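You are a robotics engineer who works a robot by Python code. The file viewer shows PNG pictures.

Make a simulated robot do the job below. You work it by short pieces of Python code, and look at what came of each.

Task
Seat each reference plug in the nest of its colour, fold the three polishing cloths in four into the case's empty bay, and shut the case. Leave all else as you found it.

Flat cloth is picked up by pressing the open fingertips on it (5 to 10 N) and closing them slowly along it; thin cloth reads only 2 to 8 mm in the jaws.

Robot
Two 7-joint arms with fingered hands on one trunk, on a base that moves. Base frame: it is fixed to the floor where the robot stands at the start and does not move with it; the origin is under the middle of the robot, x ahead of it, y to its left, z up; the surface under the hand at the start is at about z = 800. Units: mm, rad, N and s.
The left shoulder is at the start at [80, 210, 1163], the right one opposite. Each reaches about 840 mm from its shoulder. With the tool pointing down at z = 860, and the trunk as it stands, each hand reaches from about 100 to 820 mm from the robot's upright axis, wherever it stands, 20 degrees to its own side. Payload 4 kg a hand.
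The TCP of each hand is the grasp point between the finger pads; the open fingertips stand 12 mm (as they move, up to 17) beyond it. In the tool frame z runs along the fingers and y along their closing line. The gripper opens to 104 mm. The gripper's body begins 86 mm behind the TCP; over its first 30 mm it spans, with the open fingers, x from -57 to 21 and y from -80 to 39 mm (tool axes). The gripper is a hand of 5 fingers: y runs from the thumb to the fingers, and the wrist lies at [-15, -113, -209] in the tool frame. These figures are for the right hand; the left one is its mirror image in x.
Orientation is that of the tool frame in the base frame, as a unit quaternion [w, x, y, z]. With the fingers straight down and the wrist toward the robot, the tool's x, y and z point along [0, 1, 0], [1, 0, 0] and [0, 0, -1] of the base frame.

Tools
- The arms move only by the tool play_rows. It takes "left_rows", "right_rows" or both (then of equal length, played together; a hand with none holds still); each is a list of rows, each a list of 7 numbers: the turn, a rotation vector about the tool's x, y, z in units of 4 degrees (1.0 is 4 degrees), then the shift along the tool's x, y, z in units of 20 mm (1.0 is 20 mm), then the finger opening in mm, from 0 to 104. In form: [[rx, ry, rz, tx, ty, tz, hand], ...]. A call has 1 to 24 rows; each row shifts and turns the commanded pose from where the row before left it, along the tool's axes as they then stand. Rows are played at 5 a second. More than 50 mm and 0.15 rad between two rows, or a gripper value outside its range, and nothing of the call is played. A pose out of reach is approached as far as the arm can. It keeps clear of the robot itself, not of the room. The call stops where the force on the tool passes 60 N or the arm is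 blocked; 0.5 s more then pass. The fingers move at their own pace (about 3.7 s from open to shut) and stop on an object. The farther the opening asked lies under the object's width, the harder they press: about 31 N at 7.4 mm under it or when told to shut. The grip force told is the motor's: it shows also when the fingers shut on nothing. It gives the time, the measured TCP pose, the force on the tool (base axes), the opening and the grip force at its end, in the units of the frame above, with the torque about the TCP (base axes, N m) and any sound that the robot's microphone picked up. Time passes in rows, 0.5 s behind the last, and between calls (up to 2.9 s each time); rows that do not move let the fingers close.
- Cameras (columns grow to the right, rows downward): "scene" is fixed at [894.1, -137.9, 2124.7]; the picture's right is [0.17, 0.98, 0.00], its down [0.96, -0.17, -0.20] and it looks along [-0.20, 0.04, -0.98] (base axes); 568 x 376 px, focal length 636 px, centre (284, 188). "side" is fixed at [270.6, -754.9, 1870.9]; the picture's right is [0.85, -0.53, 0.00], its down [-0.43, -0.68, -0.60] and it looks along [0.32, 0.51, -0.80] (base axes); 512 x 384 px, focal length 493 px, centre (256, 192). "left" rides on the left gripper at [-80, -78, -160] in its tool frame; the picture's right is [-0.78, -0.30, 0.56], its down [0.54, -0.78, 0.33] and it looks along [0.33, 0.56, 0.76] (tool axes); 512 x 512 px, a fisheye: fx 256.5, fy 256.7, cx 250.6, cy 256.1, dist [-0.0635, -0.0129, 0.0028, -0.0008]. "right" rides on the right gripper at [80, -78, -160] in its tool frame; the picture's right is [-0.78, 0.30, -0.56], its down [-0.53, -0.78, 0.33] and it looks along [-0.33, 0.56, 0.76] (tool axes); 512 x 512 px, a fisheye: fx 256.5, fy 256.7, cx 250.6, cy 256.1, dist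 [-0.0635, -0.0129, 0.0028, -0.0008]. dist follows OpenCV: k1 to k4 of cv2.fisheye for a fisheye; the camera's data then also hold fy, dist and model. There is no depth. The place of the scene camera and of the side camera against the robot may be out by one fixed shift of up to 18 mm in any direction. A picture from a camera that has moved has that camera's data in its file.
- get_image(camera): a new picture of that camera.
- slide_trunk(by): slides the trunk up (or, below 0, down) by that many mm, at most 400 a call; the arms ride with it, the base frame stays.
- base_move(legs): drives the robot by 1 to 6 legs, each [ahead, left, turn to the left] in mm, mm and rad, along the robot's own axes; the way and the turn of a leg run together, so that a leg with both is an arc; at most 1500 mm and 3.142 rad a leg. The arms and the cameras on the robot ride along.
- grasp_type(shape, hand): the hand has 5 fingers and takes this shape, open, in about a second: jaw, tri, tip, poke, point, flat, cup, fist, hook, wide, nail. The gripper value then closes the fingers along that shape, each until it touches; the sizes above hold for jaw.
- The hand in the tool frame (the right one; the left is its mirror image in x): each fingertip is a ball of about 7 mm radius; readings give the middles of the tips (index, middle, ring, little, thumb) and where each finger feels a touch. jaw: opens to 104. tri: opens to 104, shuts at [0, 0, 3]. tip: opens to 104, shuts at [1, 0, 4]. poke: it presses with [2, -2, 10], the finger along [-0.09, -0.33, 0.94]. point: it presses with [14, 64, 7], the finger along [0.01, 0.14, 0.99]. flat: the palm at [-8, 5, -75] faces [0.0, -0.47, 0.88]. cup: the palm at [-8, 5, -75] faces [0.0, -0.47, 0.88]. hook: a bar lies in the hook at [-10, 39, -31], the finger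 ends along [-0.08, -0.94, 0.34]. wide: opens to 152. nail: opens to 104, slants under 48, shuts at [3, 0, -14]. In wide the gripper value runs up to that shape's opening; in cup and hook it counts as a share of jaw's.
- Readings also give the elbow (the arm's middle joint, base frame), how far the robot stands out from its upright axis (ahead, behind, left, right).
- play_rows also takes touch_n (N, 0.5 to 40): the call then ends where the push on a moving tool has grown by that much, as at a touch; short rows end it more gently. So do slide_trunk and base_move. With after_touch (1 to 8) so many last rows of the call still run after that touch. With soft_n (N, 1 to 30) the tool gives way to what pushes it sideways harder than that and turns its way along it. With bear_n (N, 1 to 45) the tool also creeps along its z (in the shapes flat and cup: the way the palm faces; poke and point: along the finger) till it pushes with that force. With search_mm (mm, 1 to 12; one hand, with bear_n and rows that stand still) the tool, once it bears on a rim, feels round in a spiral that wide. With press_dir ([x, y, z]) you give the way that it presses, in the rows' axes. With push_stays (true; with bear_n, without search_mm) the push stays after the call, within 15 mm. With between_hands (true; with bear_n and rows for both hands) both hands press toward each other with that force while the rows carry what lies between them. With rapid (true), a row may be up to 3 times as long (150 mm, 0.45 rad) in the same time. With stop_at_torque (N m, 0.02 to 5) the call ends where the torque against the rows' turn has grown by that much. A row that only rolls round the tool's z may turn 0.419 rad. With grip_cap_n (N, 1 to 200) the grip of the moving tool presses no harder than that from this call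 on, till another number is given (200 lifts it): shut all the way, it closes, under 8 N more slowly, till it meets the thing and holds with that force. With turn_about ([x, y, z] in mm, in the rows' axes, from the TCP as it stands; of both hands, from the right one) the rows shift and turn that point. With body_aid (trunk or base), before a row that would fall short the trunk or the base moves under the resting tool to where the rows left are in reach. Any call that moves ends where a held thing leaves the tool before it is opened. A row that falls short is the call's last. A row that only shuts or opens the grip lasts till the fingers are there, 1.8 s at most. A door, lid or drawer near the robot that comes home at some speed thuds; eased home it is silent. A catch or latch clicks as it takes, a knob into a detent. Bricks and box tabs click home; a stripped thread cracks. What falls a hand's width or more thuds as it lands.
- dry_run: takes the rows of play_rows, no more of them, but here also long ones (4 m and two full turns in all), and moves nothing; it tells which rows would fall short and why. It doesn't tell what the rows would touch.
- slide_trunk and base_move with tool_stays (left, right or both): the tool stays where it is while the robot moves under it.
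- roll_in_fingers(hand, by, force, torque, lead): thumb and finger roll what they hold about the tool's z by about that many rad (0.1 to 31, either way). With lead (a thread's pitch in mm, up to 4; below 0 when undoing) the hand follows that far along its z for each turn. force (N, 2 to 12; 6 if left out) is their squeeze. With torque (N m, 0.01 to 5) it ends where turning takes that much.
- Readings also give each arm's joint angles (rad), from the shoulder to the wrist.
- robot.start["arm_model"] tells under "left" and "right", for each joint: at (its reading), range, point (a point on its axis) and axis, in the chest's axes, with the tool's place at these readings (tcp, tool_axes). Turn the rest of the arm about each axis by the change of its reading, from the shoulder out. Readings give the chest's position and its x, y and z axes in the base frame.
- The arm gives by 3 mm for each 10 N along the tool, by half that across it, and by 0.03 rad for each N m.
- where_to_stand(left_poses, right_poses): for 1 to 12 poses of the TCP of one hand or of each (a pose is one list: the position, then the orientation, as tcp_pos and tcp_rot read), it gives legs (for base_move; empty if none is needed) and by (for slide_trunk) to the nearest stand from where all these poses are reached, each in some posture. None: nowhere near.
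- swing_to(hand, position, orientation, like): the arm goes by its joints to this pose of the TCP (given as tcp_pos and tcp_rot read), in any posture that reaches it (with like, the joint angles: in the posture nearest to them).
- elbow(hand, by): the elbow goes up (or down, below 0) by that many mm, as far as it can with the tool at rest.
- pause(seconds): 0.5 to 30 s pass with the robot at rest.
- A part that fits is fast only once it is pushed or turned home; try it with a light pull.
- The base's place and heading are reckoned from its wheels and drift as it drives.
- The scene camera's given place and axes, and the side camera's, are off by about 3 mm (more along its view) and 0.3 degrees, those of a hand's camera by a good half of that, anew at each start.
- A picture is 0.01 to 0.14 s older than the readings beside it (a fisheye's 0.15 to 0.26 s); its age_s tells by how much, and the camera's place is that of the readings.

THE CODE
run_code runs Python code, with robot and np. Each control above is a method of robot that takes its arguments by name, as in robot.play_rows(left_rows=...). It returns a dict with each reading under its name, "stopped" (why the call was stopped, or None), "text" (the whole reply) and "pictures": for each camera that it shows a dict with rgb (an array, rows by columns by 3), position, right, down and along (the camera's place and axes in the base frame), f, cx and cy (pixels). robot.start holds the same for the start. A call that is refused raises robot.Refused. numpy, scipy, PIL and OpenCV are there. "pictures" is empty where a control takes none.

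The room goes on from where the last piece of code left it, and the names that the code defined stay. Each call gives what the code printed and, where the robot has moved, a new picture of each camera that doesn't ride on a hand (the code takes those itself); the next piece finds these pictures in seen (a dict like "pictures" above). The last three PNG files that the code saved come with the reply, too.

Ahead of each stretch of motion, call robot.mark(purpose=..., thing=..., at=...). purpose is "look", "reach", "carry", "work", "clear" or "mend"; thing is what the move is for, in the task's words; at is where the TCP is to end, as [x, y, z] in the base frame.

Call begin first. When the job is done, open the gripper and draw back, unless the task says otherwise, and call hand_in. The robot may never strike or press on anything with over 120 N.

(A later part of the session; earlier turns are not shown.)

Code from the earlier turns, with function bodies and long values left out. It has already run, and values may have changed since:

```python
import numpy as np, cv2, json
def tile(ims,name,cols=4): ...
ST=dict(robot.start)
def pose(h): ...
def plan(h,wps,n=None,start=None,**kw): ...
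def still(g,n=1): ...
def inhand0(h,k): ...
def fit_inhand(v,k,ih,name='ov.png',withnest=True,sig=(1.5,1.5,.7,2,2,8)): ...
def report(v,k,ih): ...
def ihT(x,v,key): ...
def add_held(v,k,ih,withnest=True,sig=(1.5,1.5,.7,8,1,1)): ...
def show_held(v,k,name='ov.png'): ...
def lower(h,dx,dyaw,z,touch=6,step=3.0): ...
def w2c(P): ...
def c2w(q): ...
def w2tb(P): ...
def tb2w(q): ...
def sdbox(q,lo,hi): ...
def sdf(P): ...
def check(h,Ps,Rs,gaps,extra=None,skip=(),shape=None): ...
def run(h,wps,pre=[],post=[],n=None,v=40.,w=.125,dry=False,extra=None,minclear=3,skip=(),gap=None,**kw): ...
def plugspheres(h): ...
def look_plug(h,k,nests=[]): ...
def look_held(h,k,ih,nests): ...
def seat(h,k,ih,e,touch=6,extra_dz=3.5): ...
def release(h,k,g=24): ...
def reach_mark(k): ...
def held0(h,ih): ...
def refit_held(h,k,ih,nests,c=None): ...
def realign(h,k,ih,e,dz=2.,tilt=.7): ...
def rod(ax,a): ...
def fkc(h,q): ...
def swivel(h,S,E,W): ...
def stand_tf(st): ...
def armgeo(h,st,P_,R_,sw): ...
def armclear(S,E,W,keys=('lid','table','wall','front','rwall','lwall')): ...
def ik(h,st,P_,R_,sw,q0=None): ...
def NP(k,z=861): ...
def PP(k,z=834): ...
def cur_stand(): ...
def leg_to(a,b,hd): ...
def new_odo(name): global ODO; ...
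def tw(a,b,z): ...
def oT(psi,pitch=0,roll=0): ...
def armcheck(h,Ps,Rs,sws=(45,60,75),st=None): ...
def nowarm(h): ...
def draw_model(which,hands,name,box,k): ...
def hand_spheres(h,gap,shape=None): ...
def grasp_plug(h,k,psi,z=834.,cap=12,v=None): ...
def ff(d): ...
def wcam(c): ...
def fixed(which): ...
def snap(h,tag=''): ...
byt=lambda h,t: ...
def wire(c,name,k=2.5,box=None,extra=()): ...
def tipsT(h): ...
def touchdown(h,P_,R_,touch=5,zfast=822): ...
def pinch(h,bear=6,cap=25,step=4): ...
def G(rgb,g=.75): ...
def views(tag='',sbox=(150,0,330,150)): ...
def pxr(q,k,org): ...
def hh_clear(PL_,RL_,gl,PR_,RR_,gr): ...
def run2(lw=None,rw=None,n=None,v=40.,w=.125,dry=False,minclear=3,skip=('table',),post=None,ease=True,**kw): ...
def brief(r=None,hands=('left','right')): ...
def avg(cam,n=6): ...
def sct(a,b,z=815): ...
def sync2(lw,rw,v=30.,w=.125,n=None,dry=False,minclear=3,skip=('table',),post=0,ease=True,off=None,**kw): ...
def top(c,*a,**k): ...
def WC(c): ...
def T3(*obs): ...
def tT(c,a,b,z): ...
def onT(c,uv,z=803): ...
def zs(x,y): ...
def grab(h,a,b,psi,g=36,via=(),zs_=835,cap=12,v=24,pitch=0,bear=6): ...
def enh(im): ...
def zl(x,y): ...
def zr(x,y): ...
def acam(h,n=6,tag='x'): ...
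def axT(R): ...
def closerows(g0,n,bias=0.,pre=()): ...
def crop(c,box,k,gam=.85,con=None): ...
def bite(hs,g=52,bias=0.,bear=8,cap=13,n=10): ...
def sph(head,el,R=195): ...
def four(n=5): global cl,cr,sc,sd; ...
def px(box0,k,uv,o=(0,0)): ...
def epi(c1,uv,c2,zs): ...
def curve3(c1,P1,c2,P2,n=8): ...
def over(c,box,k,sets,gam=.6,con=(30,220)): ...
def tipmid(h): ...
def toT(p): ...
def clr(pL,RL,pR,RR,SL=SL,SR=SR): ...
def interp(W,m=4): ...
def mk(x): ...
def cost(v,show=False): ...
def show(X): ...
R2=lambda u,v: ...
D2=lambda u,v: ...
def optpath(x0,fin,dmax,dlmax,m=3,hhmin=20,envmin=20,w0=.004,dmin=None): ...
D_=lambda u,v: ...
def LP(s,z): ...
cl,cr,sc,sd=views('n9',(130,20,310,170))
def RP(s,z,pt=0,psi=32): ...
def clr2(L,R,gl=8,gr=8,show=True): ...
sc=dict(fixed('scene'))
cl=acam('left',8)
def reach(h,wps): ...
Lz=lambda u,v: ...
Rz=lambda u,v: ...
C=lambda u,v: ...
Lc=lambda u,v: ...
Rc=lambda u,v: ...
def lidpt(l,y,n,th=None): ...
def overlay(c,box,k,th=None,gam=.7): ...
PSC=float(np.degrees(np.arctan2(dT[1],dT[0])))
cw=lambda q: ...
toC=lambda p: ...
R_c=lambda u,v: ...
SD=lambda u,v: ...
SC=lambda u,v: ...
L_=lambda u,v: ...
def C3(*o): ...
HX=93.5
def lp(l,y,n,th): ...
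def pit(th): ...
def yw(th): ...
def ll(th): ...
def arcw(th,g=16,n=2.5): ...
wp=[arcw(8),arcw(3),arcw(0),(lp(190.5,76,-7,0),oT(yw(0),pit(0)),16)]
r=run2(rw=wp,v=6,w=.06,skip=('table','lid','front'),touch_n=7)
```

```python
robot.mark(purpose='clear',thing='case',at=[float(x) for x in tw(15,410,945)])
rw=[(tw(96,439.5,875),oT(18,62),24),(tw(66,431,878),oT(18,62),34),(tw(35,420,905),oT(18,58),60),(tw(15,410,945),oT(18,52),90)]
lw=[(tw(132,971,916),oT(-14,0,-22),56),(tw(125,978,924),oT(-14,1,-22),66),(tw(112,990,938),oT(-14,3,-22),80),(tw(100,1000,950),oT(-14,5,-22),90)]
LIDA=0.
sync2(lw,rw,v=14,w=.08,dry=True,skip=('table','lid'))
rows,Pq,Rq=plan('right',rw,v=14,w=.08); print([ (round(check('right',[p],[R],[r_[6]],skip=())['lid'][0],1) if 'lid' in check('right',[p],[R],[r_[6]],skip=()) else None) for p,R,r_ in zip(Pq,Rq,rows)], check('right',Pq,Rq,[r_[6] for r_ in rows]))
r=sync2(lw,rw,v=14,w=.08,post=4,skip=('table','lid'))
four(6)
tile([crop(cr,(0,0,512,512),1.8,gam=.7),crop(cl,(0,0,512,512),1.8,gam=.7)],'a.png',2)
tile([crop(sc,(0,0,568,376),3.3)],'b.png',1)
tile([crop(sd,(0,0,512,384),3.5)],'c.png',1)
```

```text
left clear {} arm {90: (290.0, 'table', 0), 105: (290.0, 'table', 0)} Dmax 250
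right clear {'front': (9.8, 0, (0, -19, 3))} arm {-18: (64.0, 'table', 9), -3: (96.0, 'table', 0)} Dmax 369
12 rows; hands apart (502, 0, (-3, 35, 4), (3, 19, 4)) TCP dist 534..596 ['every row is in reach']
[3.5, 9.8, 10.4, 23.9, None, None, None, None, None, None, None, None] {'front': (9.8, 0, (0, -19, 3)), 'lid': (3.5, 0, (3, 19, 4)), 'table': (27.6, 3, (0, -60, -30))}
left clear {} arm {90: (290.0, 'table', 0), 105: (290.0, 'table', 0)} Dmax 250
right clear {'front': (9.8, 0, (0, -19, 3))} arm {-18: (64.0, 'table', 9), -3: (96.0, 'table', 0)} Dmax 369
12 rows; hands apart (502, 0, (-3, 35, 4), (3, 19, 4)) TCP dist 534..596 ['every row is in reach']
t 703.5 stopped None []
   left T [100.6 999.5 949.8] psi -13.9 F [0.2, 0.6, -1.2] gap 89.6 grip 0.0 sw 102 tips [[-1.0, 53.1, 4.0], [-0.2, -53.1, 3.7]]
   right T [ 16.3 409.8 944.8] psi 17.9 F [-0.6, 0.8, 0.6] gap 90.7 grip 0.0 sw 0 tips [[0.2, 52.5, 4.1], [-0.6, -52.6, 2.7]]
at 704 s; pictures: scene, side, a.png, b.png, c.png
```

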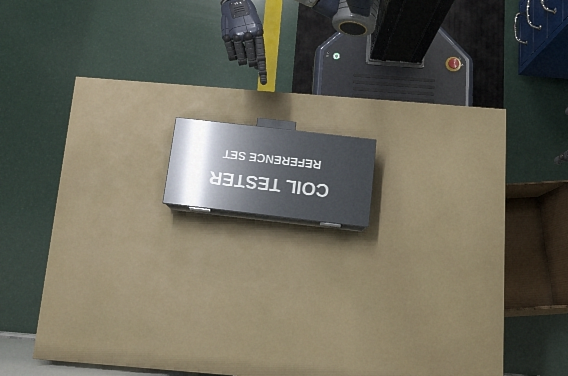

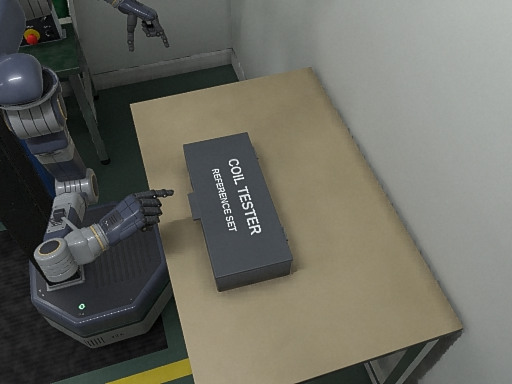

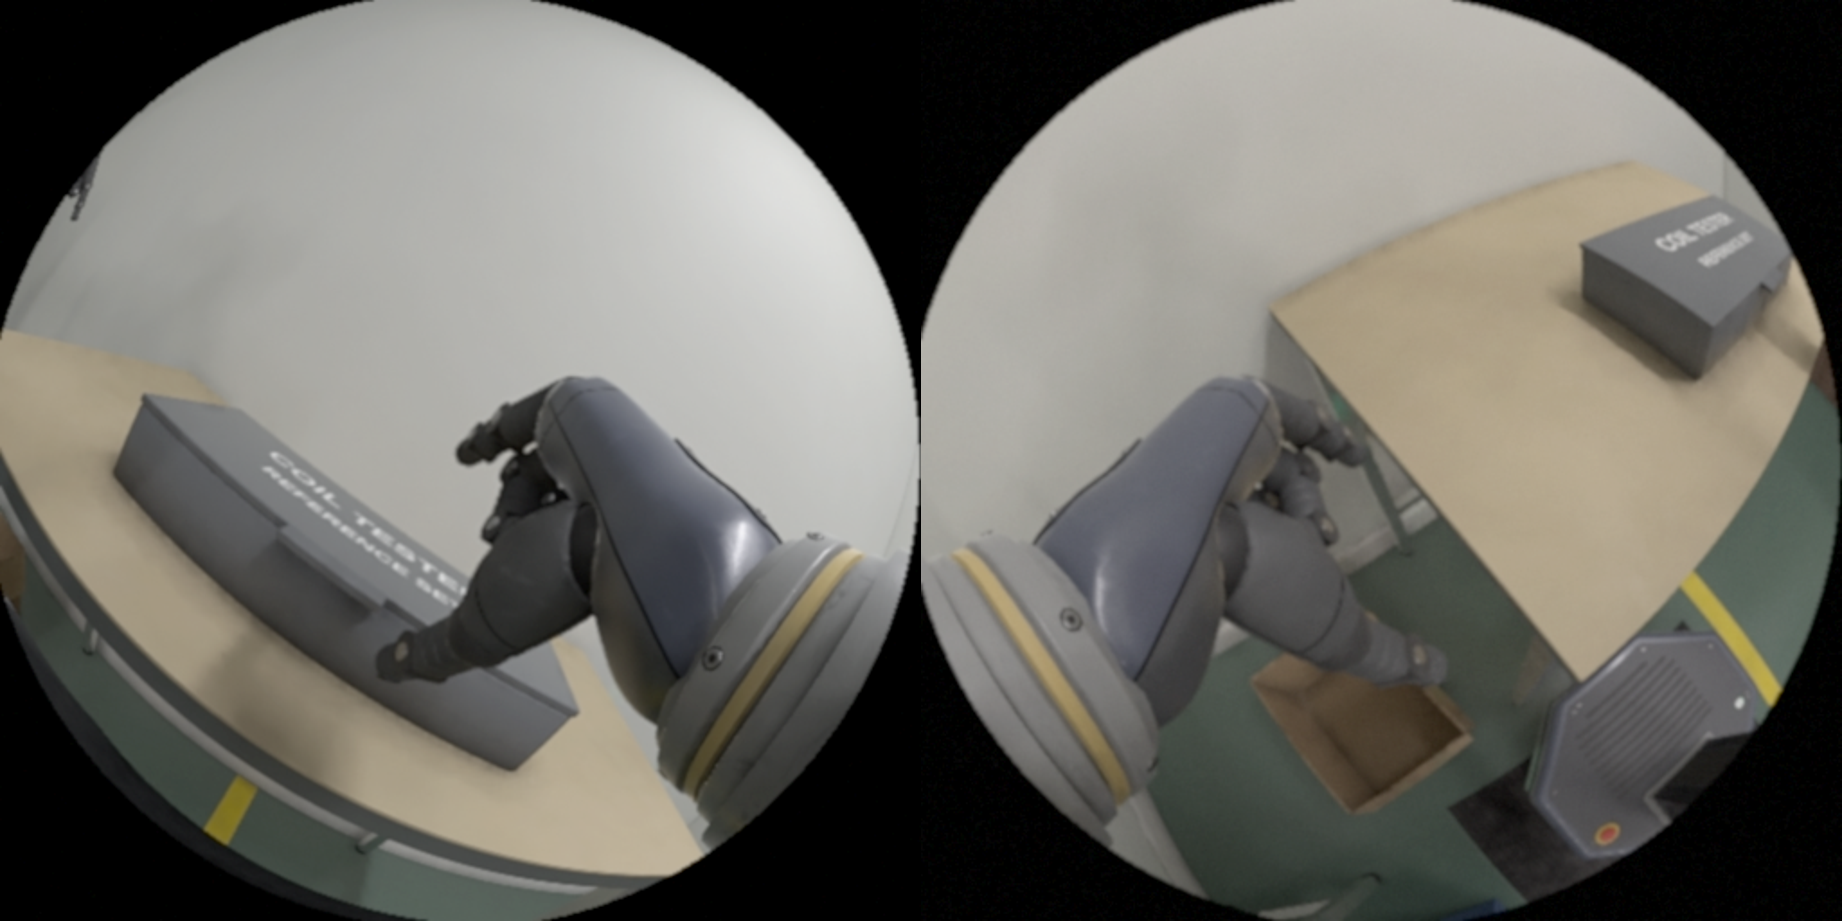

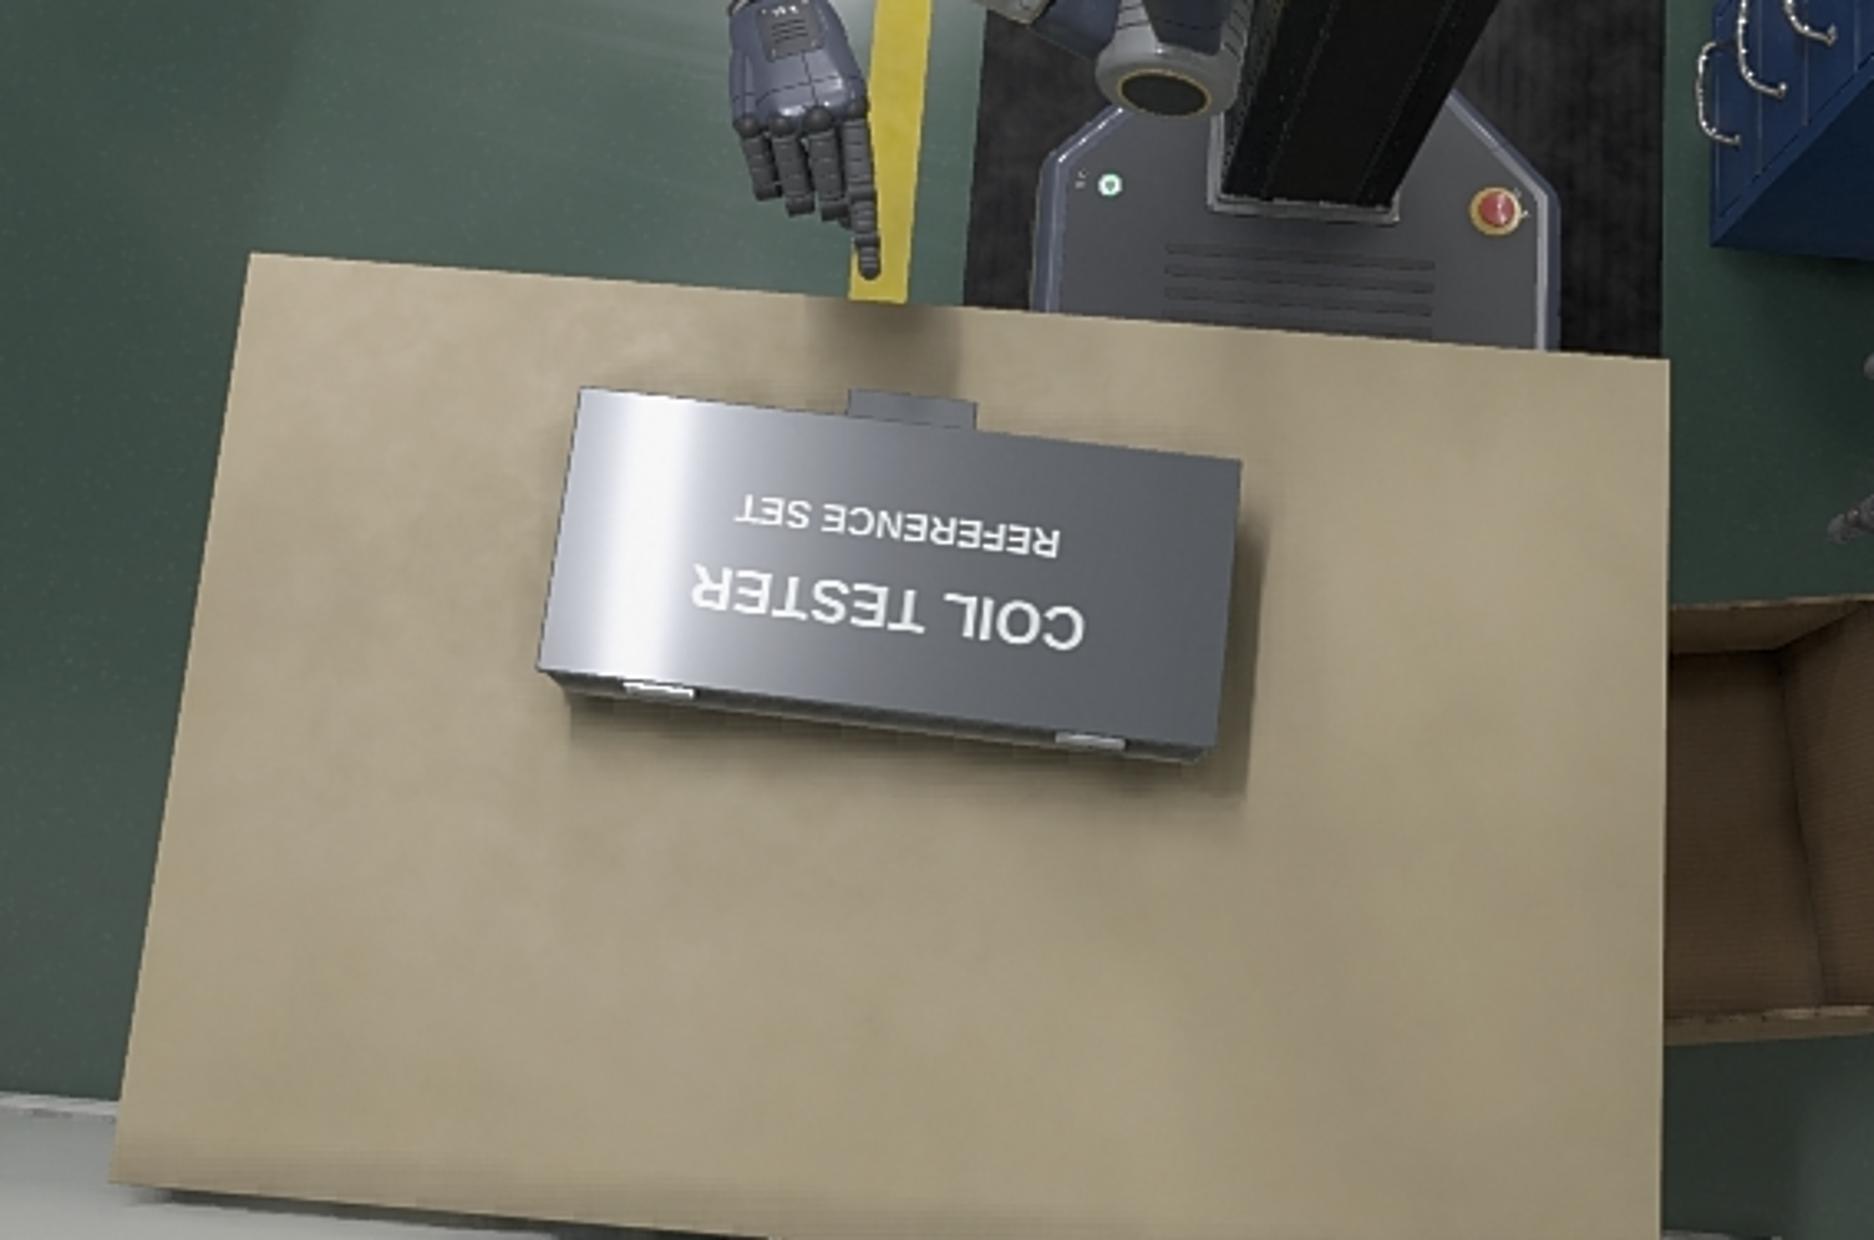

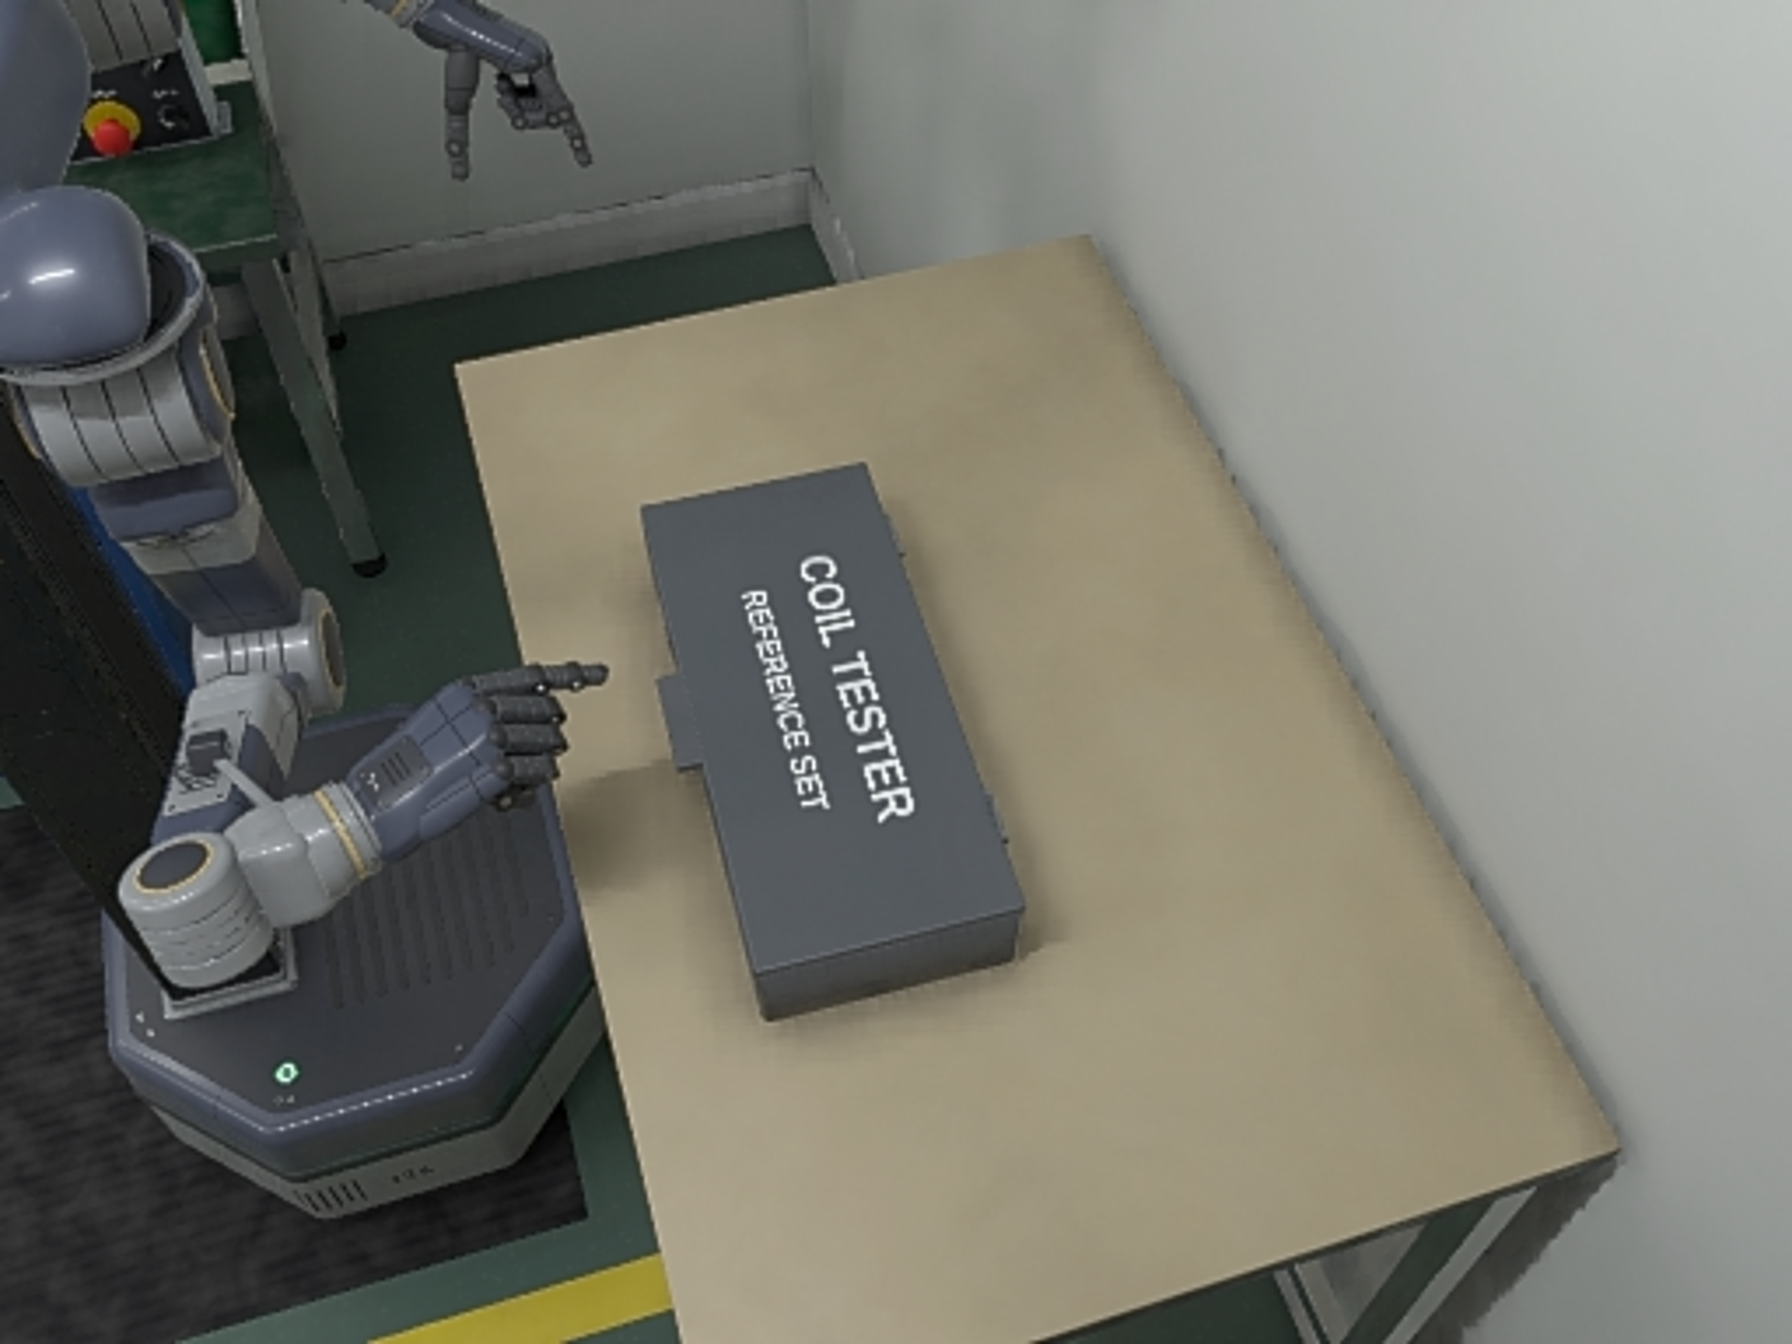

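```python
s0=robot.start['pictures']
tile([crop(s0['scene'],(0,0,568,376),1.7),crop(sc,(0,0,568,376),1.7),crop(s0['side'],(0,0,512,384),1.7),crop(sd,(0,0,512,384),1.7)],'a.png',2)
bl=lambda a,b:{'rgb':((a['rgb'].astype(float)+b['rgb'])/2).astype(np.uint8)}
tile([crop(bl(s0['scene'],sc),(140,100,400,260),7)],'b.png',1)
```

```text
at 704 s; pictures: a.png, b.png
```

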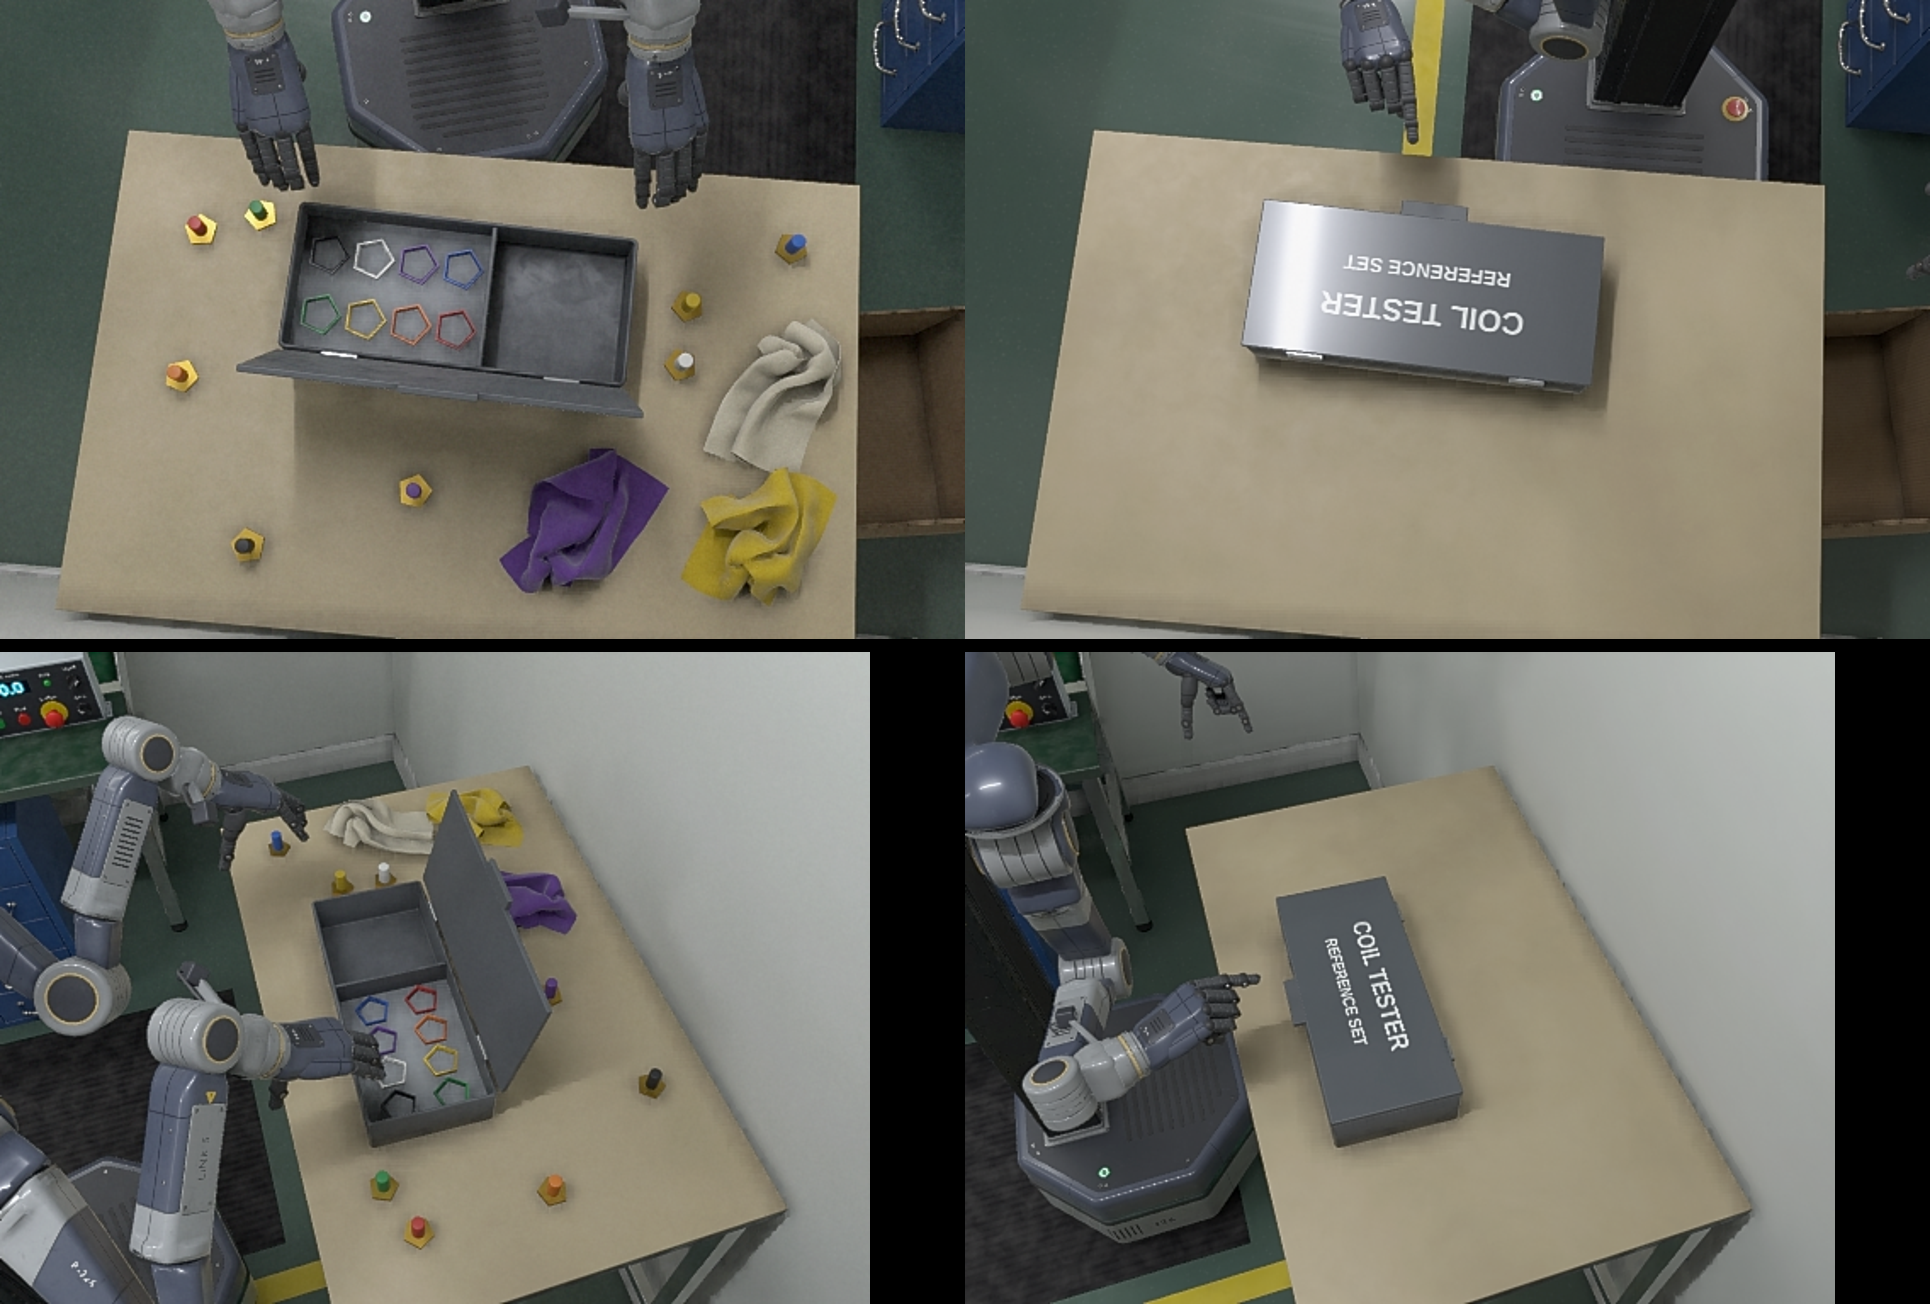

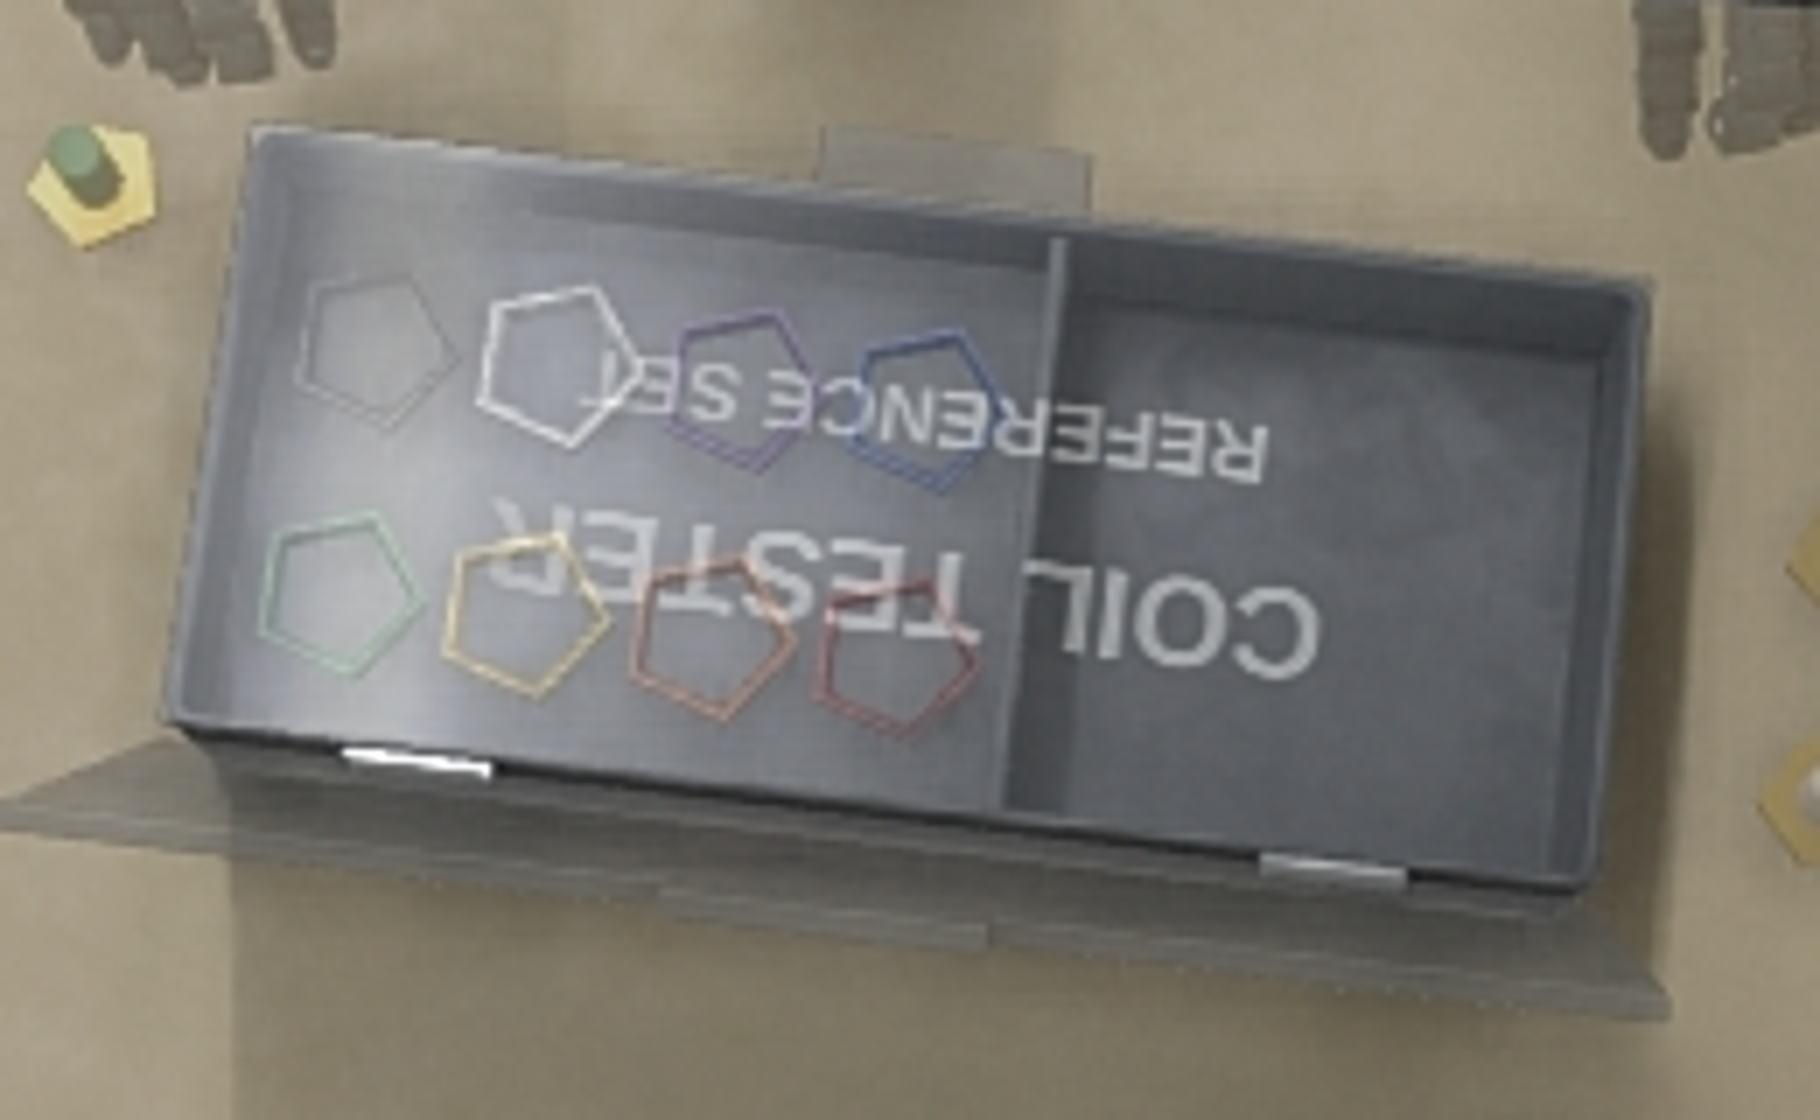

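Request:
hand_in()

```text
Handed in.
```

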